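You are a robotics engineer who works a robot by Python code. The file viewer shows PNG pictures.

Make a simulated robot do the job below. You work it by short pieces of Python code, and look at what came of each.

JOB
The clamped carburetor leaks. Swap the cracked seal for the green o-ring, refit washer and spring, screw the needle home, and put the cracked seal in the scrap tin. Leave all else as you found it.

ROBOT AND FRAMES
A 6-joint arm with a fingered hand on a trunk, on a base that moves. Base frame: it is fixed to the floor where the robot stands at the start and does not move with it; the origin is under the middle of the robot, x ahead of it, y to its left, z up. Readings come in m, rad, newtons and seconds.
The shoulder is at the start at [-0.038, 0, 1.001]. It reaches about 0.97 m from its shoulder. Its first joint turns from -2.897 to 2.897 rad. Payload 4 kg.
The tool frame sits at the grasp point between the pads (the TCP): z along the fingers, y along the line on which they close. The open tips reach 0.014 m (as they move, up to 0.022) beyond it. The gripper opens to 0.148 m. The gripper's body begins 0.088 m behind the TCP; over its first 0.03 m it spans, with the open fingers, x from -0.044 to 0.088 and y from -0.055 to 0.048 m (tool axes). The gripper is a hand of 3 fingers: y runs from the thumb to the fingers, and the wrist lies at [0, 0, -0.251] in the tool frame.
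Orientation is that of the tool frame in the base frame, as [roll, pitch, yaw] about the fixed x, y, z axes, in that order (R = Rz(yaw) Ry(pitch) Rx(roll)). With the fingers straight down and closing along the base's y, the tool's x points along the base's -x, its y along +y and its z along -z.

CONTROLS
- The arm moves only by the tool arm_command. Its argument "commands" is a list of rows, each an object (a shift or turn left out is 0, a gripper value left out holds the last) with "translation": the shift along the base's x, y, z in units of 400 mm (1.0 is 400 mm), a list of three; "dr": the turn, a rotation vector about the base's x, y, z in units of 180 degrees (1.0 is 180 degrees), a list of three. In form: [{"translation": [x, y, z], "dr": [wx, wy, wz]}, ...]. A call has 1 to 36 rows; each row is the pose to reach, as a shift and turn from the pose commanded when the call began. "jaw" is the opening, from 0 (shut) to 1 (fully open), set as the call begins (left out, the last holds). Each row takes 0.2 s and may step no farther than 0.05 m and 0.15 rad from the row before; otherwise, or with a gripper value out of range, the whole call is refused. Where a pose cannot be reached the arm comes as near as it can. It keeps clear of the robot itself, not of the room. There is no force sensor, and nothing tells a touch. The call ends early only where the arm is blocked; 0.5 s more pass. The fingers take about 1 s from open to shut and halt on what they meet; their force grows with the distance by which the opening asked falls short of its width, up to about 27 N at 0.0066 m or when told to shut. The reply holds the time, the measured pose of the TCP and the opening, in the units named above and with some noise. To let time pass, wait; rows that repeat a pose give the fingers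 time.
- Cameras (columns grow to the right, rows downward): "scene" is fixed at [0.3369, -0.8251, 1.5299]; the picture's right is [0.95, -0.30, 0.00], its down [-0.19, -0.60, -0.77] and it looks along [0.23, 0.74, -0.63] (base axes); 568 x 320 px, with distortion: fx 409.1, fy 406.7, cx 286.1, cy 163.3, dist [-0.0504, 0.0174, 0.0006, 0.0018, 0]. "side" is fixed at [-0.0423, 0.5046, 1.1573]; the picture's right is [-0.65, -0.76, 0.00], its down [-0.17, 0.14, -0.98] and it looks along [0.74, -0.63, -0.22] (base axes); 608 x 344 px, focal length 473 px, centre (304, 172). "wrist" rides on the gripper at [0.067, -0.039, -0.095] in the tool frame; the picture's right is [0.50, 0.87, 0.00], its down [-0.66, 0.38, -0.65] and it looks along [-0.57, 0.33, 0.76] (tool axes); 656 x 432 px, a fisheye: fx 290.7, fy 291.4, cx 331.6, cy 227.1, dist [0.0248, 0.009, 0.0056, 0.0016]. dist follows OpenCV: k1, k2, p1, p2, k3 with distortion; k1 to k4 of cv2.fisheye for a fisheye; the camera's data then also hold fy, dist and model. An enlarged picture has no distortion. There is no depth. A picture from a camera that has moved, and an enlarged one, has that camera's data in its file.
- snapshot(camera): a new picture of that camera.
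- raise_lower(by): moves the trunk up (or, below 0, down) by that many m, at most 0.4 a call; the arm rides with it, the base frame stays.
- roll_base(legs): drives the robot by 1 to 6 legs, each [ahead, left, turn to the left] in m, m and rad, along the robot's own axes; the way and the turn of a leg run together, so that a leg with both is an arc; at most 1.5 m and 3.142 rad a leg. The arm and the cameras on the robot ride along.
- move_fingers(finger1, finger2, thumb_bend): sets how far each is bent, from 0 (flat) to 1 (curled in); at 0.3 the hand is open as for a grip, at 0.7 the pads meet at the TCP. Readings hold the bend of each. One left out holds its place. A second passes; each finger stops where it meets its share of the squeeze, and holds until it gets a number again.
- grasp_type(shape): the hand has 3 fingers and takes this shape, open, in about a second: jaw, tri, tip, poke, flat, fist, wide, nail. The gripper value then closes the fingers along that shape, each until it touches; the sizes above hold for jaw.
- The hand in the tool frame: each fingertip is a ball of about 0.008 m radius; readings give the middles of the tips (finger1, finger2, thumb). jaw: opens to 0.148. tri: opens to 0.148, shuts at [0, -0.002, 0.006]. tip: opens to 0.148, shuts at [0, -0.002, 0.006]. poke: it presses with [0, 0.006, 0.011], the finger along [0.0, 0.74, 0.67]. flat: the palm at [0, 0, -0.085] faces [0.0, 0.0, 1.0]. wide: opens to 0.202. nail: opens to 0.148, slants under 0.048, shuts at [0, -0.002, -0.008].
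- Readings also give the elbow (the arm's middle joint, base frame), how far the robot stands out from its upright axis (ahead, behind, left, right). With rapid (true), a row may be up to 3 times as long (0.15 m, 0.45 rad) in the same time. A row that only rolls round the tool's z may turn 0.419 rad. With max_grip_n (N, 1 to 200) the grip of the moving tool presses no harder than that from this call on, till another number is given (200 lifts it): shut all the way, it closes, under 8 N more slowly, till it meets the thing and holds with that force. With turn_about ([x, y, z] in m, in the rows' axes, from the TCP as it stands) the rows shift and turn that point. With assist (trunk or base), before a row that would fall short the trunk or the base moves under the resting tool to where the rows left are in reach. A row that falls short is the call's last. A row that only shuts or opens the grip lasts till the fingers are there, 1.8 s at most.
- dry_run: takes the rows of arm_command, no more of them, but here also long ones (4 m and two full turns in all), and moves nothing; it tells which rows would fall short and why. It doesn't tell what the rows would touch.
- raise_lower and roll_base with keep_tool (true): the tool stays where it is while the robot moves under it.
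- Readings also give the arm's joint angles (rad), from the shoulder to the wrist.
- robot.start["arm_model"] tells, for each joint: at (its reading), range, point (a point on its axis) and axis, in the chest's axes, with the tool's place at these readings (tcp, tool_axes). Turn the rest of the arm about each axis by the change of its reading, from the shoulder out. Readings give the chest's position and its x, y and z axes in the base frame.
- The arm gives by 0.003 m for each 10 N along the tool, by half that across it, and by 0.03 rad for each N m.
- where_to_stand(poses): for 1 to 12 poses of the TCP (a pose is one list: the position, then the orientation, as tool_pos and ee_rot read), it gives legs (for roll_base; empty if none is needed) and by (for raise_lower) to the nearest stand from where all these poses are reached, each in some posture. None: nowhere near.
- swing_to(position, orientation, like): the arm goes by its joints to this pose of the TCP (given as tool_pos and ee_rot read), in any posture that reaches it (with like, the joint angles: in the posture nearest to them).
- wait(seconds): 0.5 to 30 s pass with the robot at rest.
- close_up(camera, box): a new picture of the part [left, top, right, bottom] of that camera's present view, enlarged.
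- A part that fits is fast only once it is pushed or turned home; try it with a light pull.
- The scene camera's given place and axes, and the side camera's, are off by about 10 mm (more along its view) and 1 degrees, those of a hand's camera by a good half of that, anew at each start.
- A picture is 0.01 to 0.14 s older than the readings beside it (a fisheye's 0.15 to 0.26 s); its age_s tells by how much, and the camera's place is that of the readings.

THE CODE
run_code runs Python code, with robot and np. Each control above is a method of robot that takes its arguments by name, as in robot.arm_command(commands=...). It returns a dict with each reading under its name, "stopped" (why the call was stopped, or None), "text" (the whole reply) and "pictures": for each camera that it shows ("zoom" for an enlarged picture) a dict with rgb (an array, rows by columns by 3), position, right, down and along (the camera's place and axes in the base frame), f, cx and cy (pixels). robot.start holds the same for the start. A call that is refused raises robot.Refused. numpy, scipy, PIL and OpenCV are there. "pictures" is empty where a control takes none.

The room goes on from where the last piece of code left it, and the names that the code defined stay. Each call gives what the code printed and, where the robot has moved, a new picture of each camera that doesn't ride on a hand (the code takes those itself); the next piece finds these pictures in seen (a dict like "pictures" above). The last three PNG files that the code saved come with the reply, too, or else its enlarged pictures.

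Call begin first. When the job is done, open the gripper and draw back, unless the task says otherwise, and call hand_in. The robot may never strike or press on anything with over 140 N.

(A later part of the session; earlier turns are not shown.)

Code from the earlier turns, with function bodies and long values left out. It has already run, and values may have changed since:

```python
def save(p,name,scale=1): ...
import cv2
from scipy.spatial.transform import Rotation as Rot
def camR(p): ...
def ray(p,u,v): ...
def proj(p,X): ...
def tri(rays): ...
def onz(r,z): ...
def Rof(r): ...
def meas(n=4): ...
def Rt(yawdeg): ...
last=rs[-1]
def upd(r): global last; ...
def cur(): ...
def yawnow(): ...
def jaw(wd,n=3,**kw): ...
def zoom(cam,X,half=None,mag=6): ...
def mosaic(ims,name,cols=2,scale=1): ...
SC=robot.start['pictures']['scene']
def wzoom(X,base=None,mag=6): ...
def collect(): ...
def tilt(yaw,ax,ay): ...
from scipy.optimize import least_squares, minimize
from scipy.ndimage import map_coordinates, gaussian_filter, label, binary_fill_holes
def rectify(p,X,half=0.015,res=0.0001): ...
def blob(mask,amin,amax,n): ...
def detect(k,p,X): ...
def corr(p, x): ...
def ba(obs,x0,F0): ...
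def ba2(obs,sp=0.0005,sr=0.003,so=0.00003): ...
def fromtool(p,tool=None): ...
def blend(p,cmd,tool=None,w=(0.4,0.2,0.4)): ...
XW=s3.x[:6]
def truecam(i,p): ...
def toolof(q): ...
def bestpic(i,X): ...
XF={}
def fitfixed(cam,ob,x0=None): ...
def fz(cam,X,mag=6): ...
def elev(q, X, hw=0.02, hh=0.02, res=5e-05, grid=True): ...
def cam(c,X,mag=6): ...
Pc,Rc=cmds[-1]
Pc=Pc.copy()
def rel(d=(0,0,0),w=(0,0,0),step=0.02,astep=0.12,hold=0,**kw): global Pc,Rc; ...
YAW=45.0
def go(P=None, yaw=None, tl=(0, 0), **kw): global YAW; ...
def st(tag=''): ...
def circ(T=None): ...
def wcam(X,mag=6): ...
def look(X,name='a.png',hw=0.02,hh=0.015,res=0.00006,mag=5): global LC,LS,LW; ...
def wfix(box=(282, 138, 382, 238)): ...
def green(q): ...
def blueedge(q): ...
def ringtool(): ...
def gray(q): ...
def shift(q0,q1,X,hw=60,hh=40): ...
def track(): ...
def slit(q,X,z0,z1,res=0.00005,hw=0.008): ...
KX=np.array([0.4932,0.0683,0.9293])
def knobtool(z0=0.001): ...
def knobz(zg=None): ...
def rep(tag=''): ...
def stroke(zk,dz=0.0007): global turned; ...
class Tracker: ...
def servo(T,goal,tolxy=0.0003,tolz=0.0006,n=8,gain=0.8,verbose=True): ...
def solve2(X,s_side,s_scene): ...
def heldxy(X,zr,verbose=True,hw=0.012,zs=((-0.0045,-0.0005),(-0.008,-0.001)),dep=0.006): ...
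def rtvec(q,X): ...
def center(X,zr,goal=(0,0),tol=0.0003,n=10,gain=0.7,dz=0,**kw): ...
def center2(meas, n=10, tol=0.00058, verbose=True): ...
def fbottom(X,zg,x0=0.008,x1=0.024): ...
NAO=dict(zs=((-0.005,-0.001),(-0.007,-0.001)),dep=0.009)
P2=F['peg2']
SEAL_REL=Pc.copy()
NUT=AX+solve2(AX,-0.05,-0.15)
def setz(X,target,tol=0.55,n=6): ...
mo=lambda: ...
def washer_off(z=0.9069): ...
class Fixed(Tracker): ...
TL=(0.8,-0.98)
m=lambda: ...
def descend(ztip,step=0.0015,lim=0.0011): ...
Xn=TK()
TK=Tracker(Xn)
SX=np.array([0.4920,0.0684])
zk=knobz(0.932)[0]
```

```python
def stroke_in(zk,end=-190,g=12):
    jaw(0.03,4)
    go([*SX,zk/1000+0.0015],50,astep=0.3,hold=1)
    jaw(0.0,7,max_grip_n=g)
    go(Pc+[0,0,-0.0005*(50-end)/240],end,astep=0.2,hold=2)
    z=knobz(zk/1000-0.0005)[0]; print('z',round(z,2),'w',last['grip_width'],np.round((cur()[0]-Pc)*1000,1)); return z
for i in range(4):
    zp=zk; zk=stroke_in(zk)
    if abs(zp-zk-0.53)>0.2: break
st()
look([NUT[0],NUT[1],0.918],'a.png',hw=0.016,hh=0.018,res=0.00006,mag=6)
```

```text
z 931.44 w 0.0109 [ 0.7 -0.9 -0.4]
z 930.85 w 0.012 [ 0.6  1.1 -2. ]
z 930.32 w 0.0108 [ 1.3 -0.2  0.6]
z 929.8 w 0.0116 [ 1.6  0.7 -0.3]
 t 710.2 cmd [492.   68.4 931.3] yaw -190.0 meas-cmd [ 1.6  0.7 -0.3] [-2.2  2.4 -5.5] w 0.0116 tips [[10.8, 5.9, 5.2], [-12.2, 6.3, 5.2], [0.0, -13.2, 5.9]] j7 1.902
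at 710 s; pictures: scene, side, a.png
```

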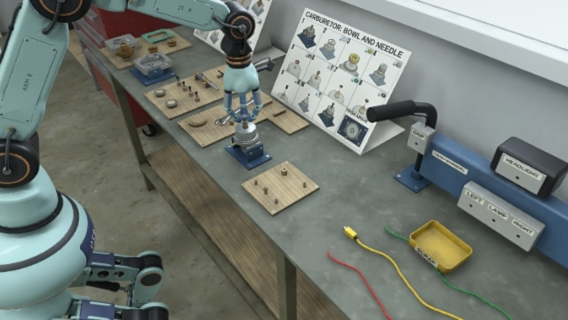

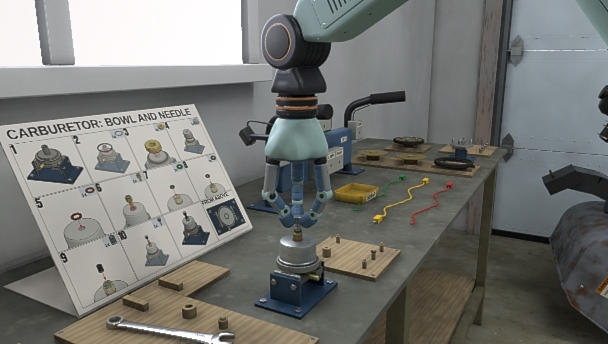

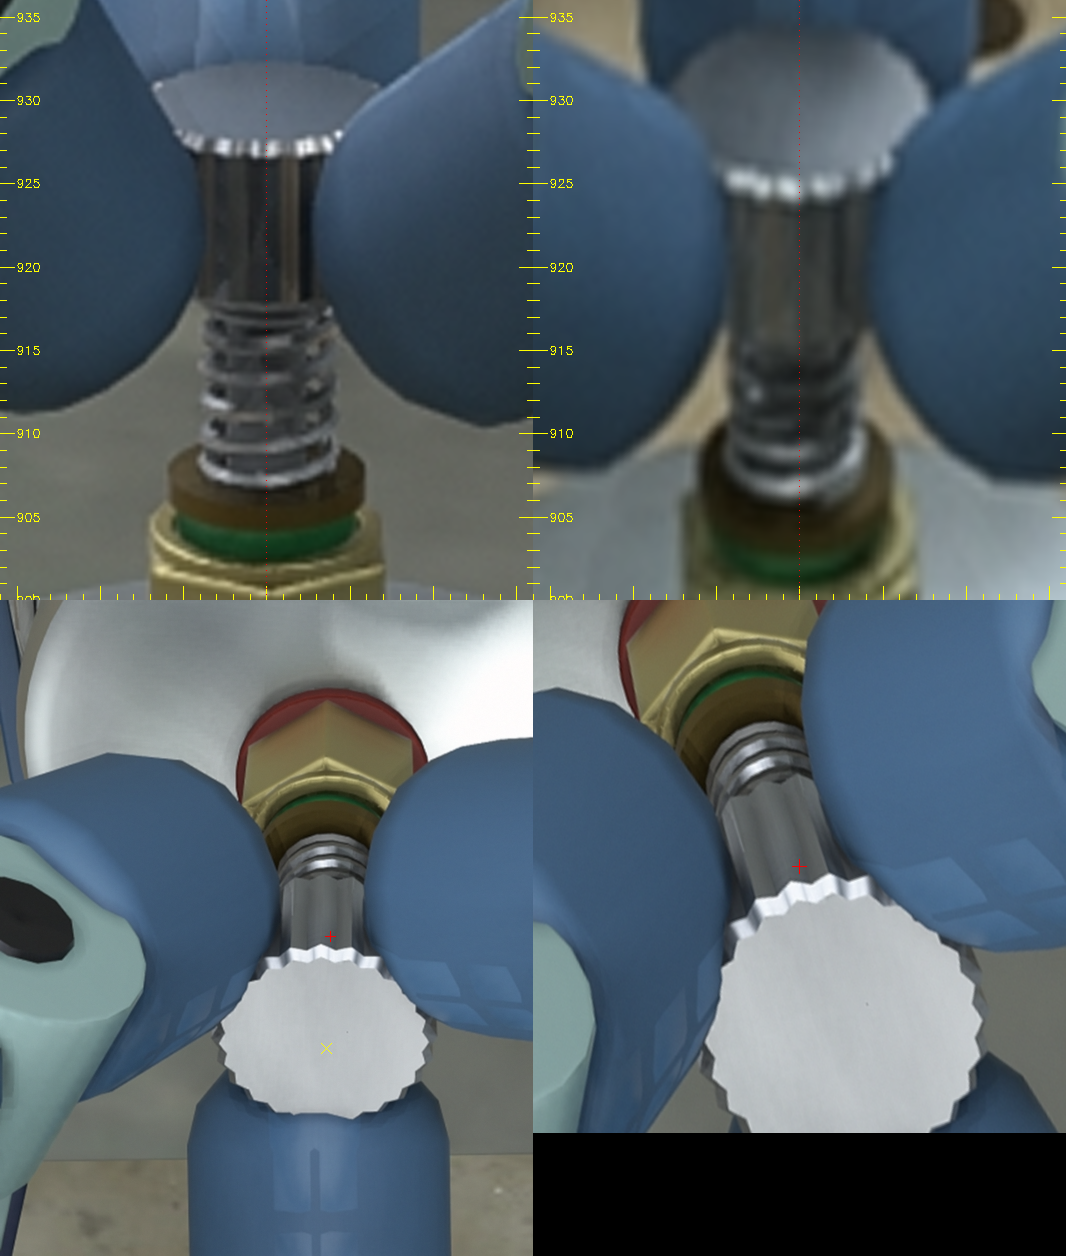

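```python
def star(im,x0=None):
    f=gaussian_filter(im.astype(float),(1.2,1.2,0)); gy,gx=np.gradient(f,axis=(0,1)); n=im.shape[0]
    t=(np.arange(48)[:,None]+np.array([0.25,0.5,0.75])[None,:]).ravel()
    def score(p):
        cx,cy,R,ph=p; k=np.arange(49); a=np.radians(ph+k*7.5); r=R*np.where(k%2==0,1,0.945)
        V=np.c_[cx+r*np.cos(a),cy+r*np.sin(a)]; i=t.astype(int); w=(t-i)[:,None]
        Pp=V[i]*(1-w)+V[i+1]*w; T=V[i+1]-V[i]; N=np.c_[T[:,1],-T[:,0]]; N/=np.linalg.norm(N,axis=1)[:,None]
        s=0
        for c in range(3):
            s=s+(map_coordinates(gx[...,c],[Pp[:,1],Pp[:,0]],order=1)*N[:,0]+map_coordinates(gy[...,c],[Pp[:,1],Pp[:,0]],order=1)*N[:,1])**2
        return -np.minimum(np.sqrt(s),25).mean()
    cand=[]
    c0=(n/2,n/2) if x0 is None else x0[:2]; span=30 if x0 is None else 21
    for cx in np.arange(-span,span+1,3):
        for cy in np.arange(-span,span+1,3):
            for ph in (0,3.75,7.5,11.25): cand.append((score([c0[0]+cx,c0[1]+cy,149,ph]),c0[0]+cx,c0[1]+cy,ph))
    cand.sort(); best=None
    for s,cx,cy,ph in cand[:6]:
        p0=np.array([cx,cy,149,ph]); r=minimize(score,p0,method='Nelder-Mead',options=dict(initial_simplex=np.vstack([p0,p0+np.diag([2,2,2,1.5])]),xatol=0.05,fatol=0.01))
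        if best is None or r.fun<best.fun: best=r
    return best.x,-best.fun
def phase(x0=None):
    q=wfix((282,150,382,250)); im,back=rectify(q,[0,0,0.001],0.012,0.00005)
    x,s=star(im,x0); v=im.copy()
    for k in range(24):
        a=np.radians(x[3]+15*k); cv2.circle(v,(int(x[0]+x[2]*np.cos(a)),int(x[1]+x[2]*np.sin(a))),2,(255,0,0),-1)
    return x,s,v
zk=stroke_in(zk,end=-70)
jaw(0.03,4); go([*SX,0.9302],50,astep=0.3,hold=1); jaw(0.0,7,max_grip_n=12)
x,s,v=phase(); ims=[v]; ph0=x[3]; print(YAW,np.round(x,1),round(s,1))
slip=0
for y in range(42,-120,-8):
    go(None,y,astep=0.1,hold=2); xp=x; x,s,v=phase(xp); d=(x[3]-xp[3]+7.5)%15-7.5; slip+=d
    print(y,np.round(x,1),round(s,1),'d',round(d,1),'slip',round(slip,1),np.round((cur()[1]*Rc.inv()).as_rotvec()[2]*1000,1)); ims.append(v)
    if abs(slip)>6: break
mosaic(ims[:1]+ims[-5:],'b.png',3,0.7); print(knobz(0.9293)[0])
```

```text
z 929.48 w 0.0116 [ 0.8 -0.5 -0.6]
50 [225.8 255.  150.2   0.3] 19.7
42 [227.9 251.5 149.9   0.8] 15.8 d 0.6 slip 0.6 0.6
34 [231.2 245.2 149.2   1.3] 20.6 d 0.5 slip 1.0 -0.8
26 [229.2 248.  149.7   0.9] 23.3 d -0.4 slip 0.6 1.8
18 [229.5 245.4 149.3   0.6] 23.4 d -0.3 slip 0.3 3.4
10 [225.8 243.2 149.9   1.4] 23.5 d 0.8 slip 1.1 -1.9
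2 [228.9 242.7 149.3   1.3] 23.8 d -0.1 slip 1.0 6.7
-6 [231.5 240.5 149.2   0.5] 23.9 d -0.8 slip 0.2 -0.9
-14 [230.  244.7 148.8   0.1] 24.1 d -0.4 slip -0.2 1.8
-22 [230.8 246.6 149.    0.8] 23.4 d 0.7 slip 0.5 4.4
-30 [233.4 241.8 148.6   2.9] 24.1 d 2.1 slip 2.6 0.0
-38 [232.1 242.2 149.4   5.6] 24.1 d 2.8 slip 5.3 -0.4
-46 [231.5 240.6 149.6   7.5] 21.3 d 1.8 slip 7.2 4.3
929.3026155720038
at 738 s; pictures: scene, side, b.png
```

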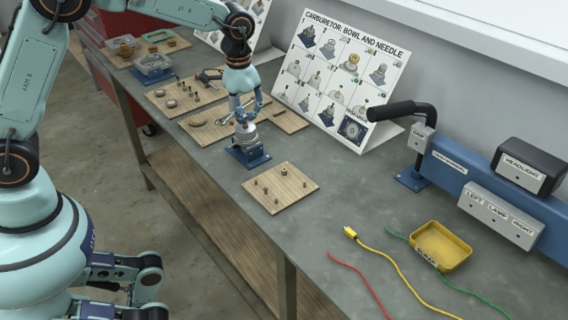

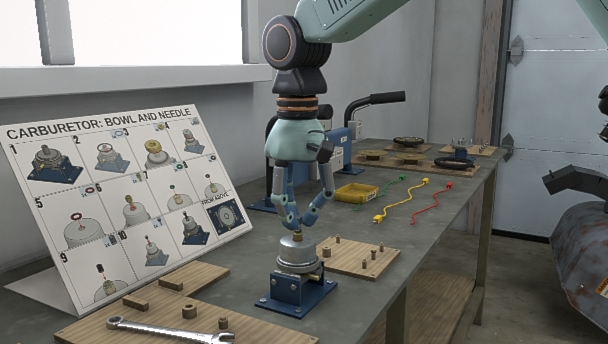

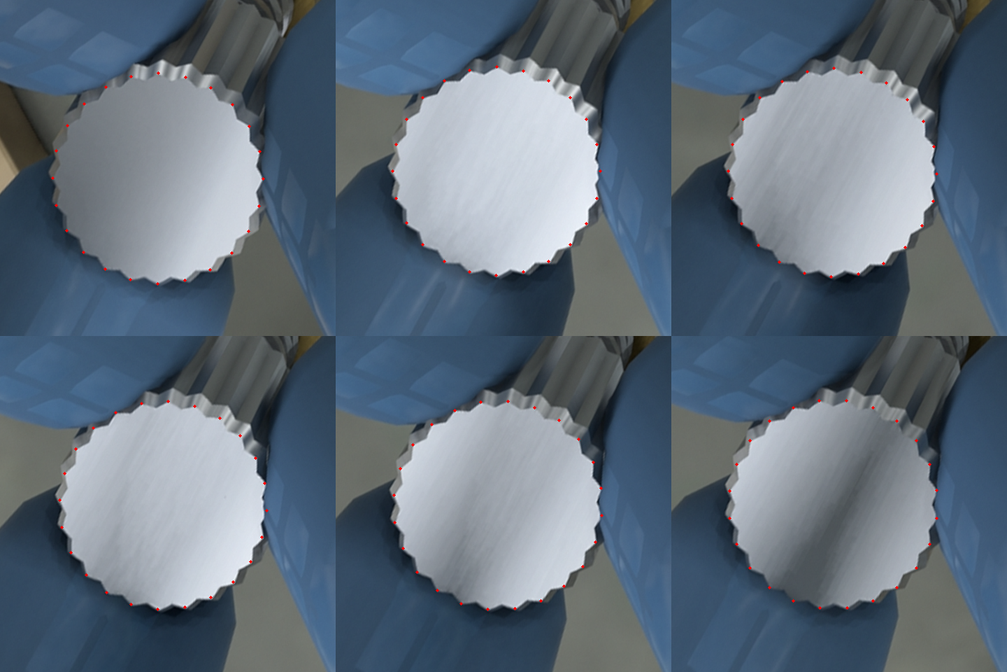

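```python
still=0
for y in range(-50,-100,-4):
    go(None,y,astep=0.1,hold=2); xp=x; x,s,v=phase(xp); d=(x[3]-xp[3]+6)%15-6; slip+=d
    print(y,np.round(x,1),round(s,1),'d',round(d,1),'slip',round(slip,1),'knob turned',round(-22-y-slip,1),last['grip_width']); ims.append(v)
    still=still+1 if d>3.0 else 0
    if still>=3: break
mosaic(ims[-6:],'b.png',3,0.7); print(knobz(0.9293)[0]); st()
```

```text
-50 [230.1 243.5 149.6   7.6] 19.2 d 0.2 slip 7.4 knob turned 20.6 0.0121
-54 [229.3 241.1 149.9  10.8] 14.6 d 3.2 slip 10.6 knob turned 21.4 0.012
-58 [231.8 236.6 149.5  13.9] 14.1 d 3.1 slip 13.7 knob turned 22.3 0.012
-62 [232.5 239.  149.4   0.5] 18.7 d 1.6 slip 15.3 knob turned 24.7 0.0122
-66 [234.6 254.  149.3   3.7] 21.3 d 3.2 slip 18.4 knob turned 25.6 0.0122
-70 [254.2 279.7 152.5   6.1] 1.4 d 2.4 slip 20.8 knob turned 27.2 0.0108
-74 [268.1 301.7 138.6   9.6] 2.3 d 3.5 slip 24.4 knob turned 27.6 0.0112
-78 [269.6 318.8 146.4   8. ] 2.4 d -1.7 slip 22.7 knob turned 33.3 0.0114
-82 [267.  314.9 145.8   3.1] 2.8 d -4.9 slip 17.8 knob turned 42.2 0.0115
-86 [270.3 320.6 147.7  -1.8] 2.5 d -4.9 slip 12.9 knob turned 51.1 0.0115
-90 [271.3 316.5 148.8   0.5] 2.7 d 2.3 slip 15.2 knob turned 52.8 0.0117
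-94 [270.8 311.9 148.5   0.8] 2.5 d 0.3 slip 15.5 knob turned 56.5 0.0114
-98 [266.4 321.1 153.2   3.2] 2.7 d 2.4 slip 18.0 knob turned 58.0 0.0114
929.4034857854328
 t 750.8 cmd [492.   68.4 930.2] yaw -98 meas-cmd [ 2.3 -4.3  1.3] [-0.6 -4.5 -0.2] w 0.0114 tips [[5.5, 9.6, 4.8], [-6.5, 4.0, 3.5], [0.4, -13.5, 6.3]] j7 0.288
at 751 s; pictures: scene, side, b.png
```

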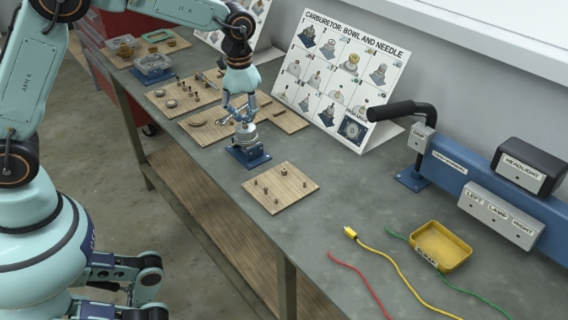

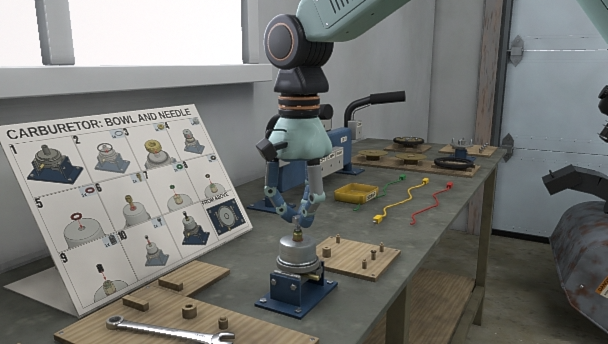

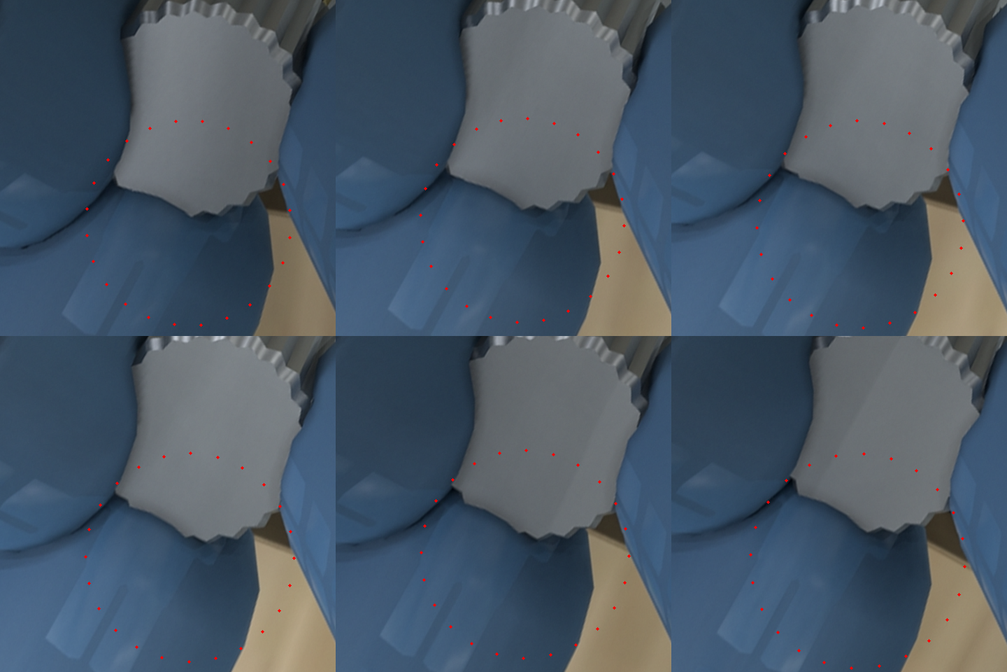

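```python
jaw(0.04,7); st()
go([*SX,0.945],step=0.004,hold=1); go(None,-70,hold=2); st()
print(knobz(0.9293)[0])
X=KX+[0,0,-0.017]
mosaic([elev(cam('side',X),X,0.015,0.022),elev(cam('scene',X),X,0.015,0.022)],'a.png')
```

```text
t 753.7 cmd [492.   68.4 930.2] yaw -98 meas-cmd [ 2.1 -0.6  0.2] [ 1.1  0.4 -1.2] w 0.0399 tips [[23.6, 13.7, 6.0], [-23.4, 12.9, 6.1], [0.3, -27.7, 5.9]] j7 0.291
 t 756.4 cmd [492.   68.4 945. ] yaw -70 meas-cmd [1.9 0.  0.7] [ 4.3 -0.1 -3.9] w 0.0399 tips [[23.6, 13.7, 6.0], [-23.4, 12.9, 6.1], [0.3, -27.7, 5.9]] j7 -0.199
929.3435085095072
at 756 s; pictures: scene, side, a.png
```

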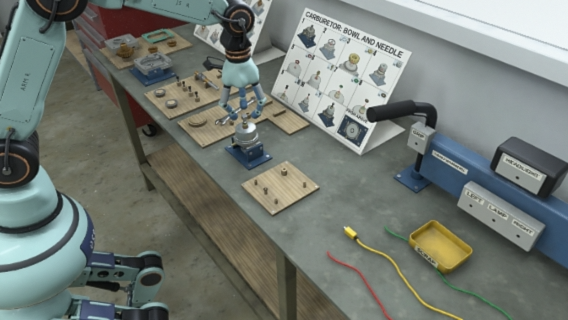

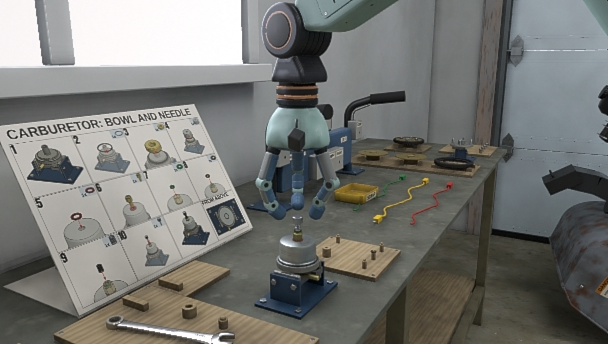

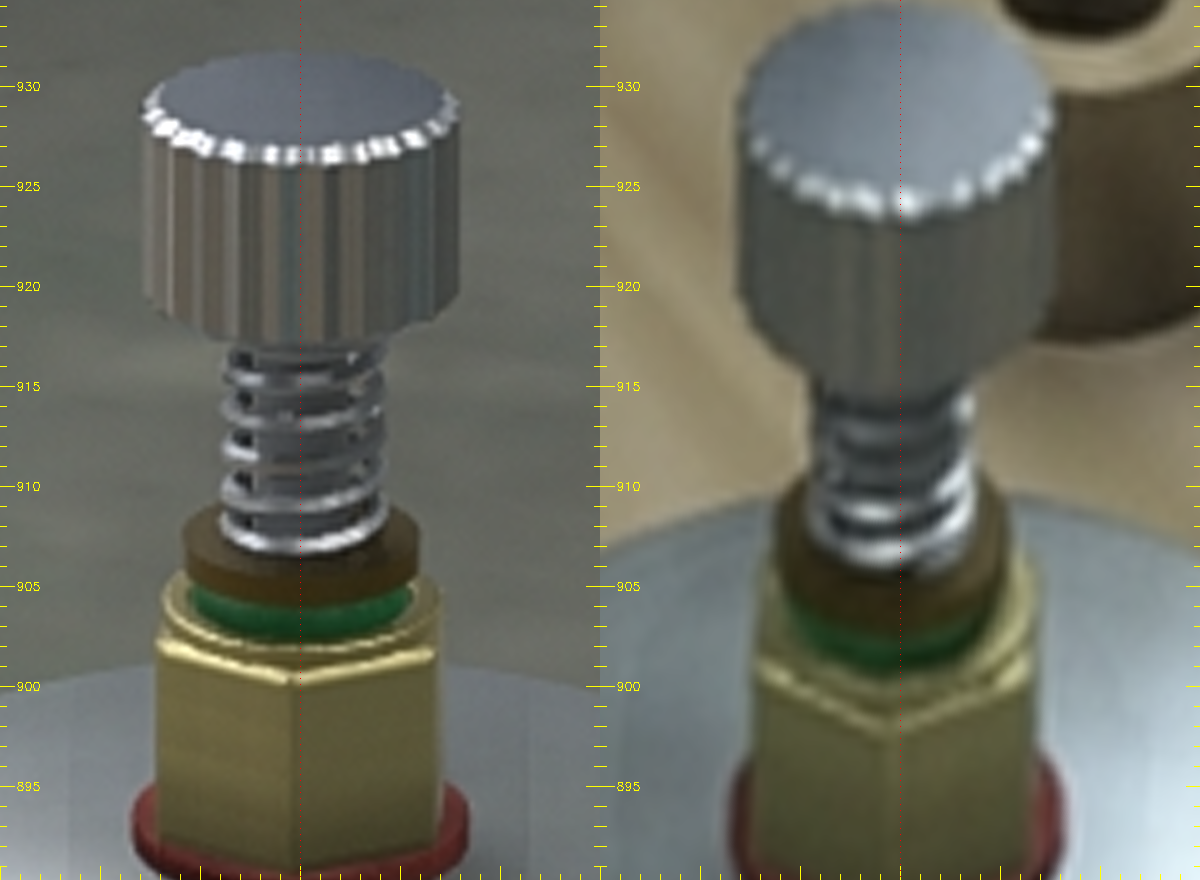

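```python
go([*SX,0.99],step=0.012)
go([0.47,-0.02,1.0],46,astep=0.2)
T0=np.array([0.80,-0.39,0.82])
TS=cam('side',T0+[0,0,0.1],2.2); TC=cam('scene',T0+[0.03,0,0.08],1.8)
save(TS,'a.png',2); save(TC,'b.png',2)
```

```text
Traceback (most recent call last):
  File "code83", line 3, in <module>
    go([0.47,-0.02,1.0],46,astep=0.2)
    ~~^^^^^^^^^^^^^^^^^^^^^^^^^^^^^^^
  File "code20", line 27, in go
    return rel(d,w,**kw)
  File "code20", line 11, in rel
    r=upd(robot.arm_command(commands=rows,**kw))
          ~~~~~~~~~~~~~~~~~^^^^^^^^^^^^^^^^^^^^
Refused: row 1 steps farther than a row can; nothing moved
at 758 s; pictures: scene, side
```

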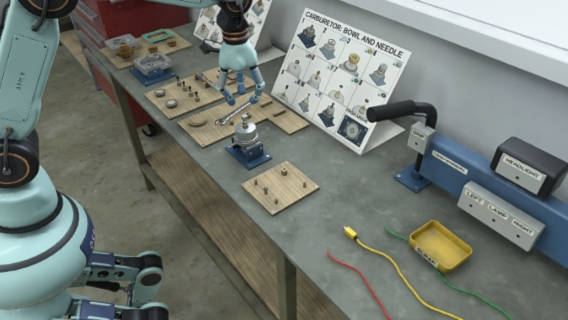

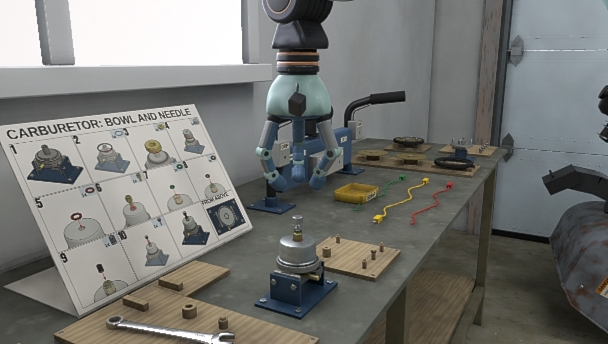

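```python
YAW=-70.0
go([0.44,-0.10,1.0],46,astep=0.13); st()
T0=np.array([0.80,-0.39,0.82])
TS=cam('side',T0+[0,0,0.1],2.2); TC=cam('scene',T0+[0.03,0,0.08],1.8)
save(TS,'a.png',2); save(TC,'b.png',2)
```

```text
t 761.1 cmd [ 440. -100. 1000.] yaw 46 meas-cmd [ 1.6 -1.5 -0.2] [ 3.9 -4.6  0.7] w 0.0399 tips [[23.6, 13.7, 6.0], [-23.4, 12.9, 6.1], [0.3, -27.7, 5.9]] j7 -2.628
at 761 s; pictures: scene, side, a.png, b.png
```

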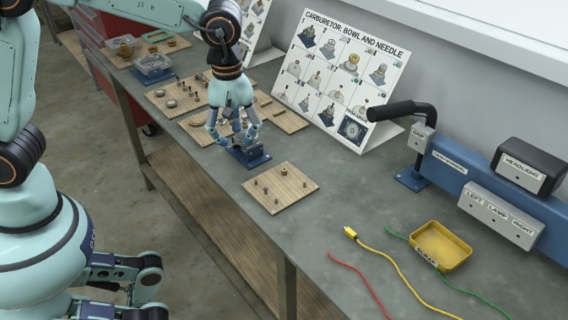

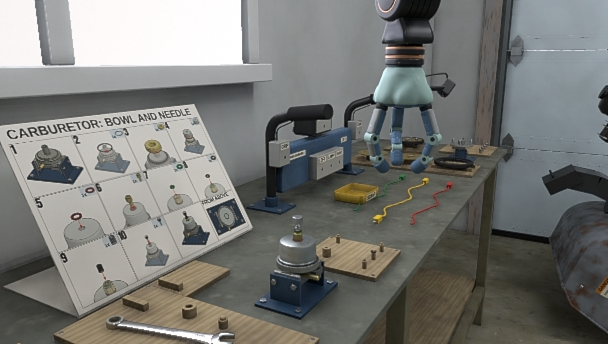

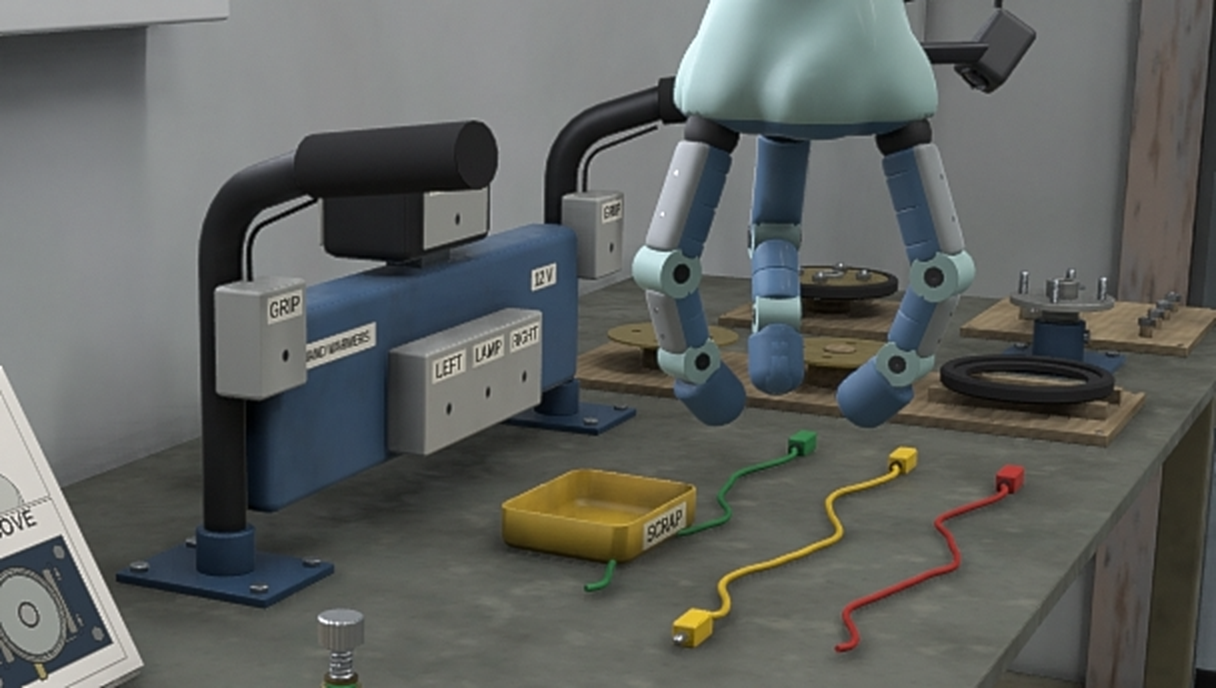

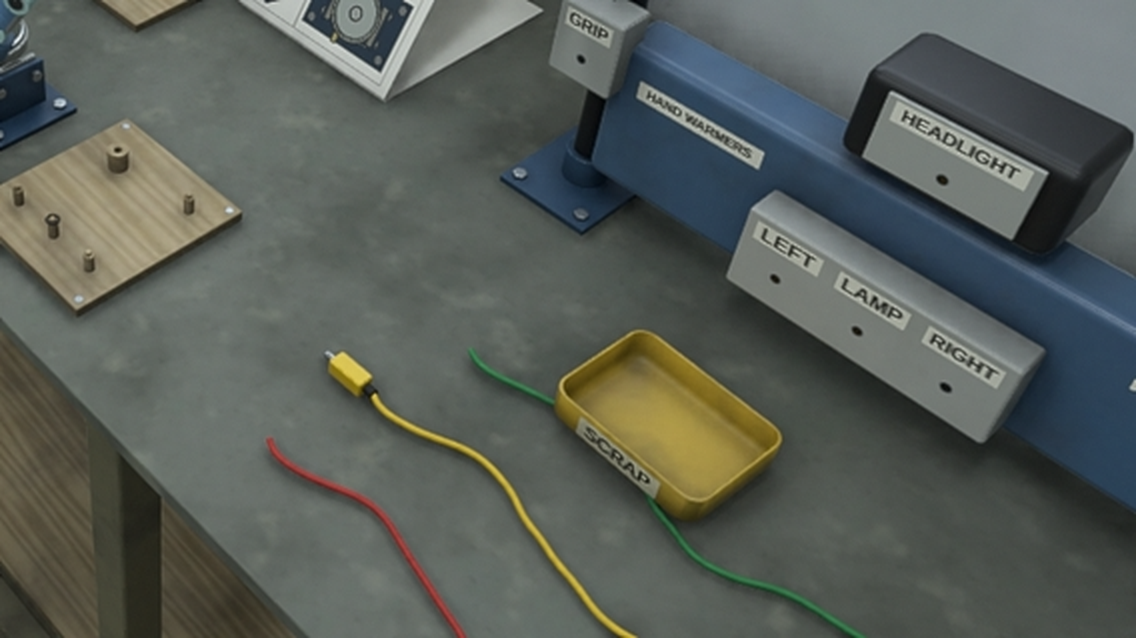

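```python
def t2(a,b): 
    X,e=tri([ray(TS,a[0]/2,a[1]/2),ray(TC,b[0]/2,b[1]/2)]); return X,round(e[0]*1000,1)
cs={'c1':((622,526),(560,386)),'c2':((503,505),(640,332)),'c3':((580,471),(780,440)),'c4':((694,487),(698,500)),'LEFT':((449,408),(775,279)),'RIGHT':((524,377),(945,387)),'HEAD':((457,219),(942,180)),'GRIP':((285,355),(581,59))}
TP={k:t2(*v) for k,v in cs.items()}
for k,v in TP.items(): print(k,v)
TIN=np.mean([TP[k][0] for k in ['c1','c2','c3','c4']],axis=0); print('tin',TIN)
print('grip end',tri([ray(TS,476/2,155/2),ray(corr(SC,XF['scene']),371,114)]))
for e in [(0,0),(15,0),(25,0),(35,0),(45,0)]:
    az=np.arctan2(TIN[1],TIN[0]+0.038); ax=np.array([np.sin(az),-np.cos(az),0])
    Rg=Rot.from_rotvec(ax*np.radians(e[0]))*Rt(10)
    r=robot.where_to_stand(poses=[[*map(float,TIN+[0,0,0.01]),*map(float,Rg.as_euler('xyz'))]]); print(e,np.round(Rg.apply([0,0,1]),2),r['text'])
```

```text
c1 (array([ 0.7527, -0.3546,  0.8256]), 0.4)
c2 (array([ 0.8252, -0.3313,  0.8259]), 1.1)
c3 (array([ 0.8573, -0.4298,  0.8239]), 0.9)
c4 (array([ 0.7839, -0.4524,  0.8255]), 0.6)
LEFT (array([ 0.8963, -0.3517,  0.8702]), 0.1)
RIGHT (array([ 0.9348, -0.4542,  0.8698]), 0.2)
HEAD (array([ 0.9372, -0.3949,  0.9797]), 0.1)
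GRIP (array([ 0.8474, -0.1853,  0.9328]), 0.0)
tin [ 0.8048 -0.3921  0.8252]
grip end (array([ 0.7091, -0.1953,  1.0522]), [0.0008605400541074835, 0.0008605400541074938])
(0, 0) [ 0.  0. -1.] legs: [[0.3, -0.45, 0.0]]
by: 0.0
(15, 0) [ 0.23 -0.11 -0.97] legs: [[0.225, -0.3, 0.0]]
by: 0.0
(25, 0) [ 0.38 -0.18 -0.91] legs: [[0.225, -0.075, 0.0]]
by: 0.1
(35, 0) [ 0.52 -0.24 -0.82] legs: [[0.225, -0.075, 0.0]]
by: 0.0
(45, 0) [ 0.64 -0.3  -0.71] legs: [[0.15, -0.075, 0.0]]
by: 0.0
at 761 s; pictures: scene, side
```

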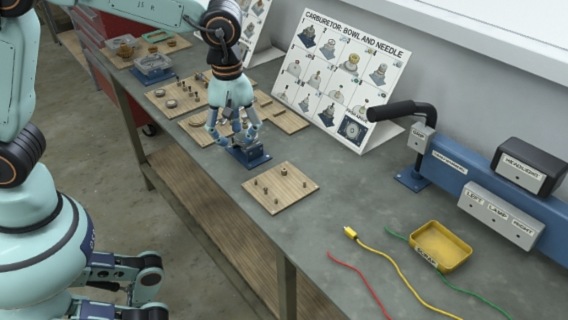

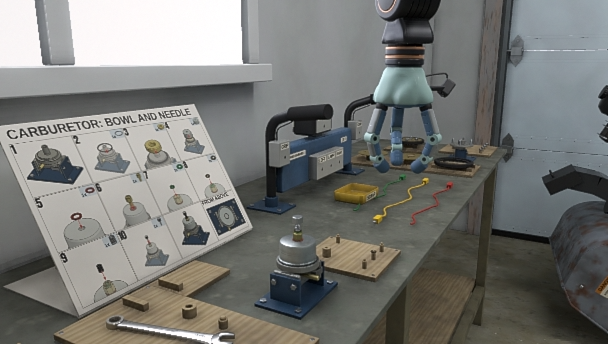

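```python
def floormap(q,z=0.0):
    xs=np.linspace(1.0,-1.0,500); ys=np.linspace(0.6,-1.9,625)
    G=np.zeros((500,625,3)); G[...,0]=xs[:,None]; G[...,1]=ys[None,:]; G[...,2]=z
    c=(G.reshape(-1,3)-q['position'])@camR(q); uv=proj(q,G.reshape(-1,3)); uv[c[:,2]<0.02]=-10
    uv=uv.reshape(500,625,2).astype(np.float32); im=cv2.remap(q['rgb'],uv[...,0],uv[...,1],cv2.INTER_LINEAR)
    def px(x,y): return int((0.6-y)/0.004),int((1.0-x)/0.004)
    for (x,y),col in [((0,0),(255,255,0)),((0.16,-0.43),(255,0,0))]:
        cv2.rectangle(im,px(x+0.35,y+0.36),px(x-0.32,y-0.35),col,1)
    return im
go([0.36,-0.25,1.08],-130,astep=0.13); jaw(0.148,5)
W1=corr(robot.snapshot(camera='wrist')['pictures']['wrist'],XW)
go(None,-90,astep=0.13,hold=2)
W2=corr(robot.snapshot(camera='wrist')['pictures']['wrist'],XW)
mosaic([W1,W2,floormap(W1),floormap(W2)],'a.png',2)
q=corr(SC,XF['scene']); n_=np.array([0.937,0.349,0])
for uv in [(200,169),(285,255),(345,316)]:
    X=onz(ray(q,*uv),0.8); print(X,X@n_)
print(last['text'])
```

```text
[0.3537 0.0465 0.8   ] 0.34765539447408705
[ 0.4859 -0.2968  0.8   ] 0.35167922144598285
[ 0.5508 -0.4688  0.8   ] 0.3525054256291344
t: 770.4
tool_pos: [0.3616, -0.2509, 1.0802]
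ee_rot: [3.14, 0.001, 1.577]
grip_width: 0.1477
shape: tri
bend: [0.3, 0.3, 0.3]
fingertips: [[0.07, 0.041, 0.0058], [-0.0704, 0.0406, 0.0062], [-0.0002, -0.0843, 0.006]]
joint angles: [0.656, 0.073, 0.0, 1.515, 0.124, 1.396, -0.674]
elbow: [0.0877, -0.0384, 1.3527]
joints allow a turn about the tool's z of: [3.665, -2.269]
trunk travel left (down, up): [-0.15, 0.167]
robot x, y, heading: [-0.0022, -0.004, 0.001]
stands out: [0.416, 0.316, 0.361, 0.333]
chest position: [-0.0681, 0.0, 1.0069]
chest axes: [[0.9806, 0.0, -0.196], [0.0, 1.0, 0.0], [0.196, 0.0, 0.9806]]
at 770 s; pictures: scene, side, a.png
```

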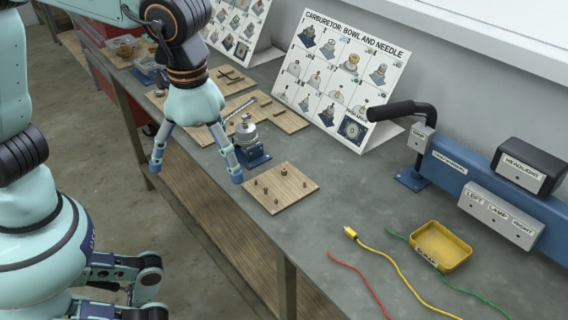

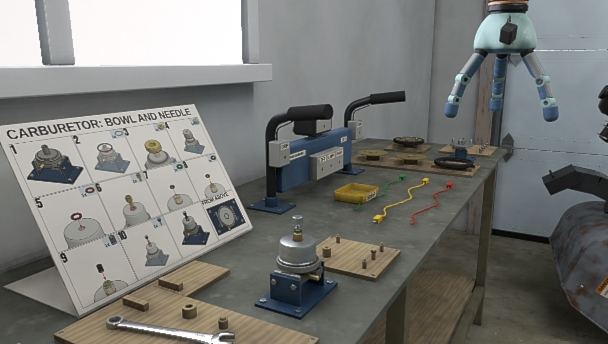

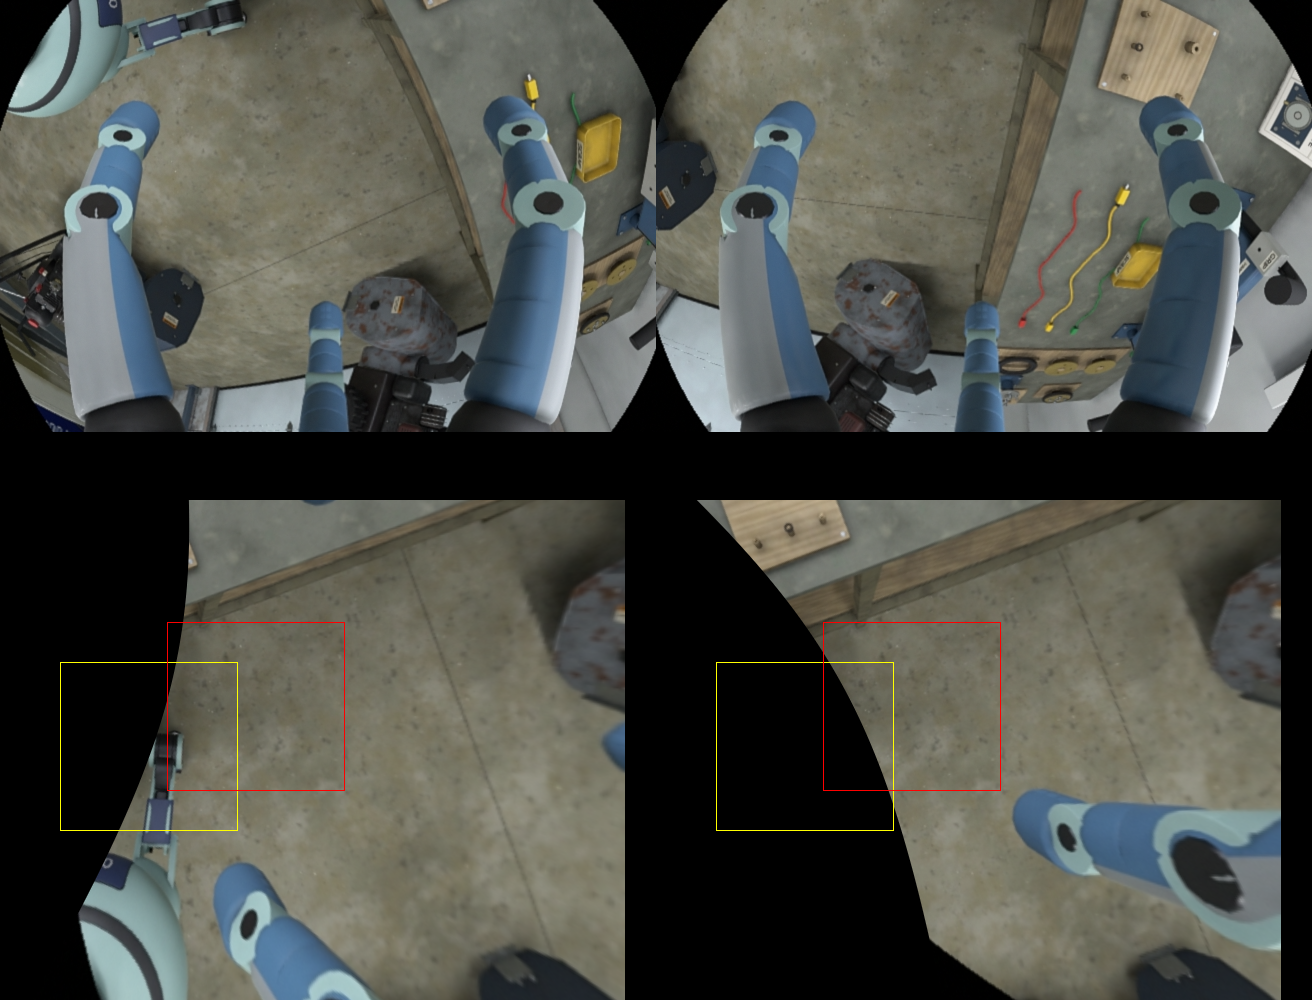

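```python
upd(robot.grasp_type(shape='nail')); jaw(0.02,7)
go([0.44,-0.15,1.0],46,astep=0.13)
go([SEAL_REL[0]-0.0005,SEAL_REL[1],0.90],step=0.02)
go([SEAL_REL[0]-0.0005,SEAL_REL[1],0.845],step=0.015)
go([SEAL_REL[0]-0.0005,SEAL_REL[1],0.8243],step=0.004,hold=2); st()
m=lambda: heldxy(P2,Pc[2]+0.001,verbose=False,**NAO)-solve2(P2,-0.25,-0.05)
center2(m); setz(P2,814.8); center2(m); fb=setz(P2,814.8,n=0)
assert 813.9<fb<815.6
jaw(0.0,10,max_grip_n=4); st(); print(circ())
rel([0,0,0.008],step=0.001,hold=2); st()
look([P2[0],P2[1],0.828],'a.png',hw=0.014,hh=0.012,res=0.00005,mag=6)
```

```text
t 784.6 cmd [ 494.6 -108.9  824.3] yaw 46.0 meas-cmd [ 1.6 -1.  -0.2] [-1.   1.8 -3.3] w 0.019 tips [[15.2, 7.7, -8.2], [-15.4, 7.9, -8.6], [0.1, -17.4, -8.3]] j7 -2.616
   err xy [-1.31 -0.59] uv [-1.02 -1.  ]
   err xy [-0.06  0.18] uv [-0.11  0.15]
   fb 815.26
   err xy [-0.04  0.16] uv [-0.09  0.13]
   fb 815.2
 t 788.3 cmd [ 495.1 -108.7  824.3] yaw 46.0 meas-cmd [ 1.7  0.2 -0.9] [-1.   1.8 -3.3] w 0.0048 tips [[9.5, 4.7, -8.2], [-9.1, 4.8, -8.2], [0.1, -10.9, -8.1]] j7 -2.613
(array([ 0.17, -0.31]), 10.59, array([-8.2, -8.2, -8.1]))
 t 790.4 cmd [ 495.1 -108.7  832.3] yaw 46.0 meas-cmd [ 1.5 -1.1 -0.2] [-1.   1.8 -3.3] w 0.0049 tips [[9.5, 4.7, -8.2], [-9.1, 4.8, -8.2], [0.1, -10.9, -8.1]] j7 -2.613
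at 790 s; pictures: scene, side, a.png
```

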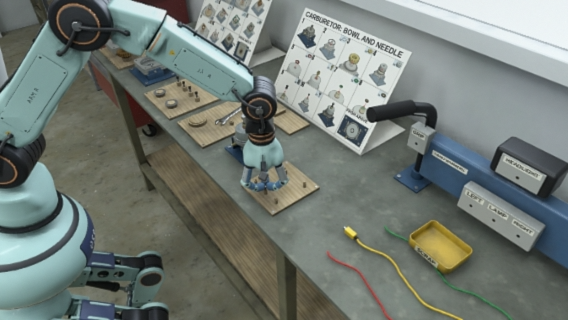

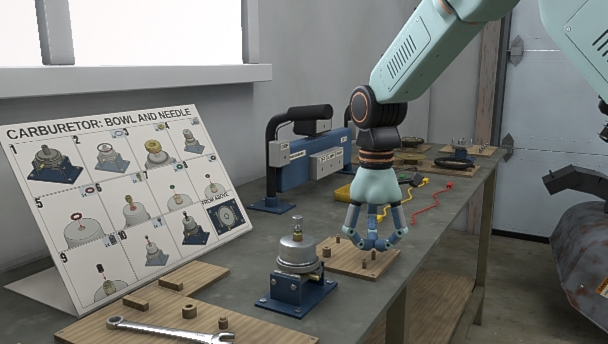

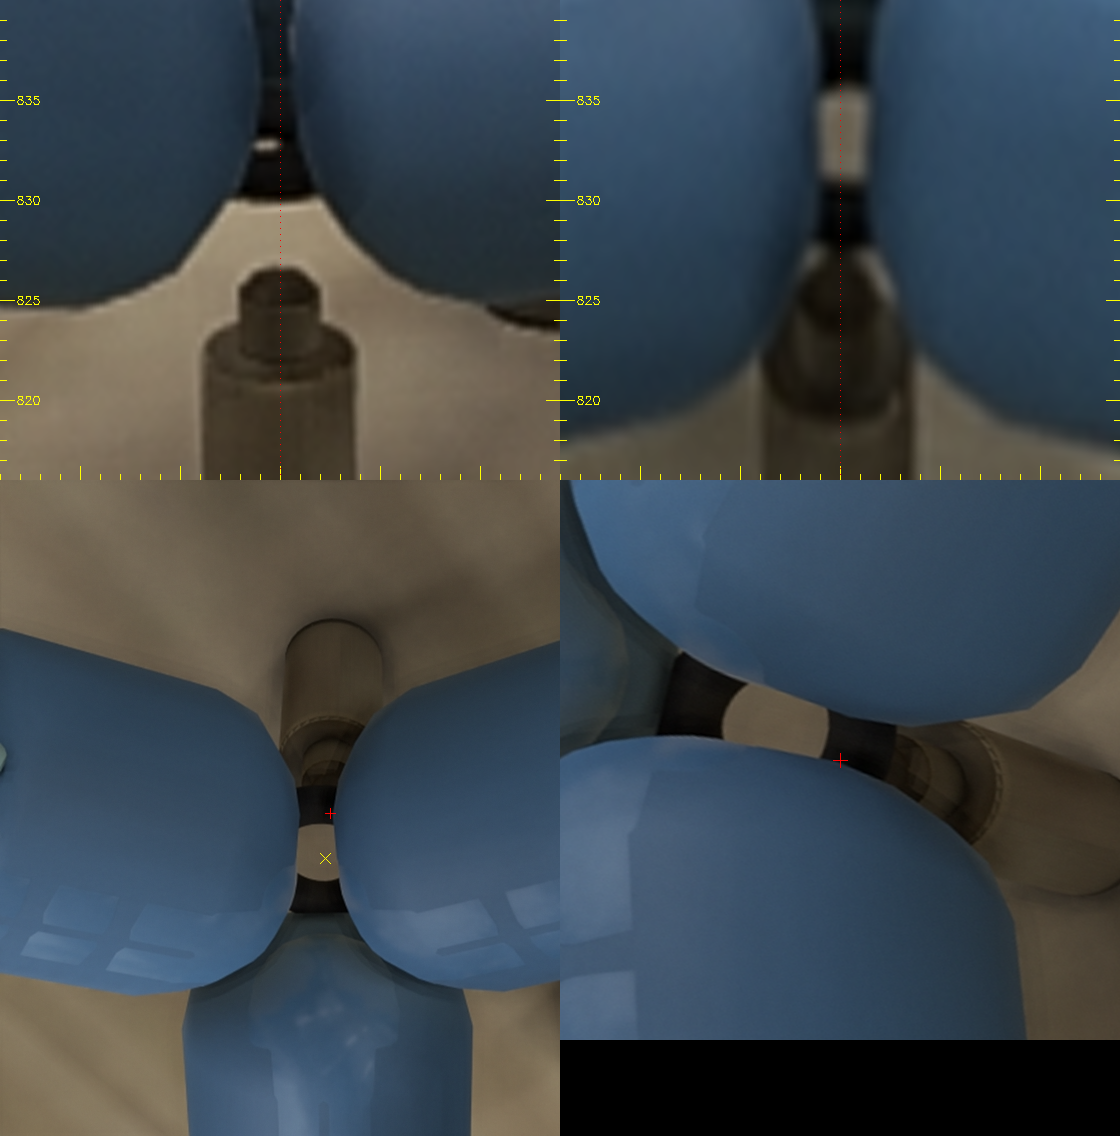

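```python
go([Pc[0],Pc[1],0.88],step=0.012)
go([0.481,-0.088,0.95],-10,step=0.015); st()
r=upd(robot.roll_base(legs=[[0.06,-0.19,0.0]])); print(r['text'])
save(wfix(),'a.png',0.7)
```

```text
t 793.8 cmd [481. -88. 950.] yaw -10 meas-cmd [2.  0.  0.4] [-2.6  0.4  2.9] w 0.0042 tips [[8.9, 4.0, -7.2], [-9.1, 4.8, -8.2], [1.1, -10.2, -8.8]] j7 -1.593
t: 796.1
tool_pos: [0.5415, -0.275, 0.951]
ee_rot: [-3.139, -0.001, 2.97]
grip_width: 0.0047
shape: nail
bend: [0.74, 0.74, 0.62]
fingertips: [[0.0084, 0.0062, -0.0086], [-0.0091, 0.0041, -0.008], [0.0011, -0.0102, -0.0088]]
joint angles: [0.183, 0.267, 0.0, 1.564, 0.037, 1.117, -1.597]
elbow: [0.2206, -0.2125, 1.3173]
trunk travel left (down, up): [-0.15, 0.167]
robot x, y, heading: [0.0609, -0.1877, 0.002]
stands out: [0.547, 0.316, 0.362, 0.26]
chest position: [-0.0086, -0.1881, 1.0063]
chest axes: [[0.9806, 0.0009, -0.1959], [-0.001, 1.0, -0.0005], [0.1959, 0.0007, 0.9806]]
at 796 s; pictures: scene, side, a.png
```

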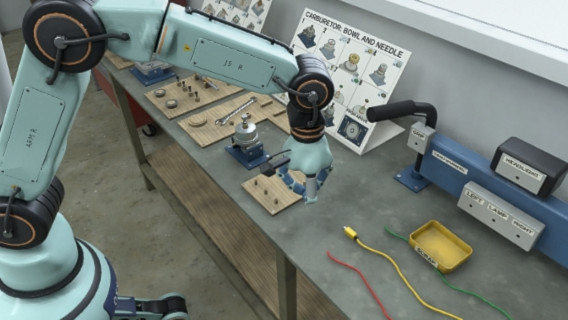

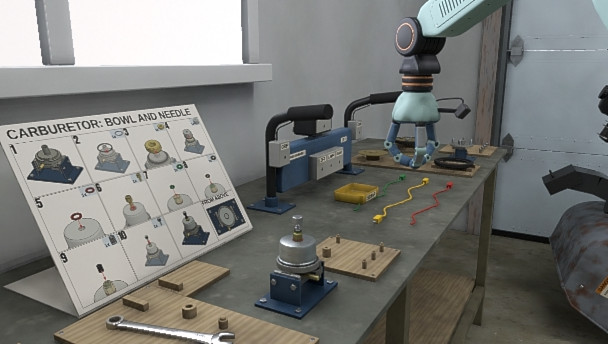

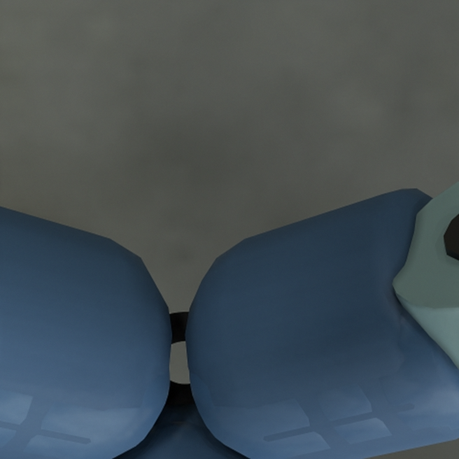

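```python
r=upd(robot.roll_base(legs=[[0.135,-0.31,0.0]])); print(r['text'])
Pc=cur()[0]-[0.001,0,0]; Rc=cur()[1]
tg=np.array([TIN[0]-0.003,TIN[1],0.90])
rows=[{'translation':list((tg-Pc)/0.4)},{'translation':list((tg+[0,0,-0.075]-Pc)/0.4)}]
print(robot.dry_run(commands=rows)['text'])
save(wfix(),'a.png',0.7)
```

```text
t: 799.4
tool_pos: [0.6796, -0.579, 0.9515]
ee_rot: [-3.137, 0.0, 2.976]
grip_width: 0.0046
shape: nail
bend: [0.74, 0.74, 0.62]
fingertips: [[0.0084, 0.0062, -0.0086], [-0.0091, 0.0053, -0.0079], [0.0011, -0.0102, -0.0088]]
joint angles: [0.183, 0.267, 0.0, 1.564, 0.037, 1.117, -1.597]
elbow: [0.3583, -0.519, 1.3186]
trunk travel left (down, up): [-0.15, 0.167]
robot x, y, heading: [0.1937, -0.4914, 0.004]
stands out: [0.547, 0.316, 0.362, 0.26]
chest position: [0.1279, -0.4926, 1.0064]
chest axes: [[0.9806, 0.004, -0.1959], [-0.0041, 1.0, -0.0004], [0.1959, 0.0012, 0.9806]]
every row is in reach
fingertips at the last pose, as now bent (base frame): [[0.795, -0.385, 0.832], [0.812, -0.388, 0.832], [0.8, -0.402, 0.833]]
at 799 s; pictures: scene, side, a.png
```

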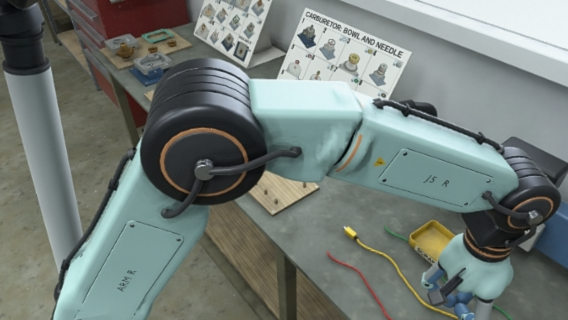

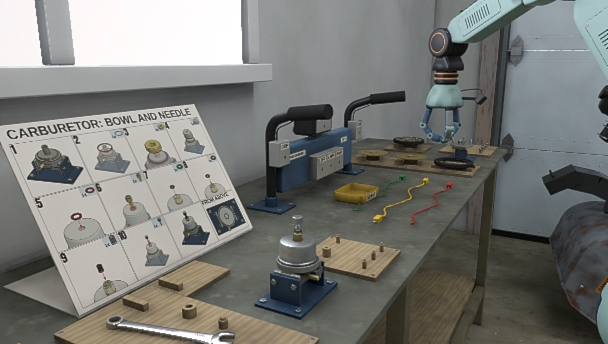

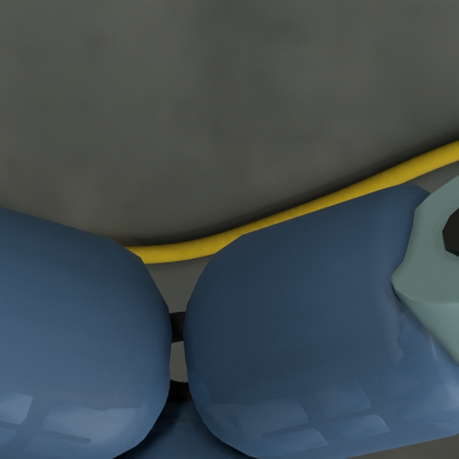

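```python
tg=np.array([TIN[0]-0.006,TIN[1]-0.001,0.90])
go([0.72,-0.44,0.93],step=0.015); go(tg,step=0.012); go([tg[0],tg[1],0.85],step=0.008,hold=2); st()
TS=cam('side',TIN+[0,0,0.04],4); Wq=robot.snapshot(camera='wrist')['pictures']['wrist']
Wb=corr(blend(Wq,(Pc,Rc),cur()),XW); im,_=rectify(Wb,[Pc[0],Pc[1],0.803],0.08,0.0004); cv2.drawMarker(im,(200,200),(255,0,0),cv2.MARKER_CROSS,14,1)
save(TS,'a.png',2); mosaic([Wq,im],'b.png')
```

```text
t 806.0 cmd [ 798.8 -393.1  850. ] yaw -10 meas-cmd [ 0.4  0.1 -1.2] [ 0.  0. -0.] w 0.0046 tips [[7.8, 3.7, -8.3], [-9.1, 5.3, -7.9], [1.1, -10.2, -8.8]] j7 -1.229
at 806 s; pictures: scene, side, a.png, b.png
```

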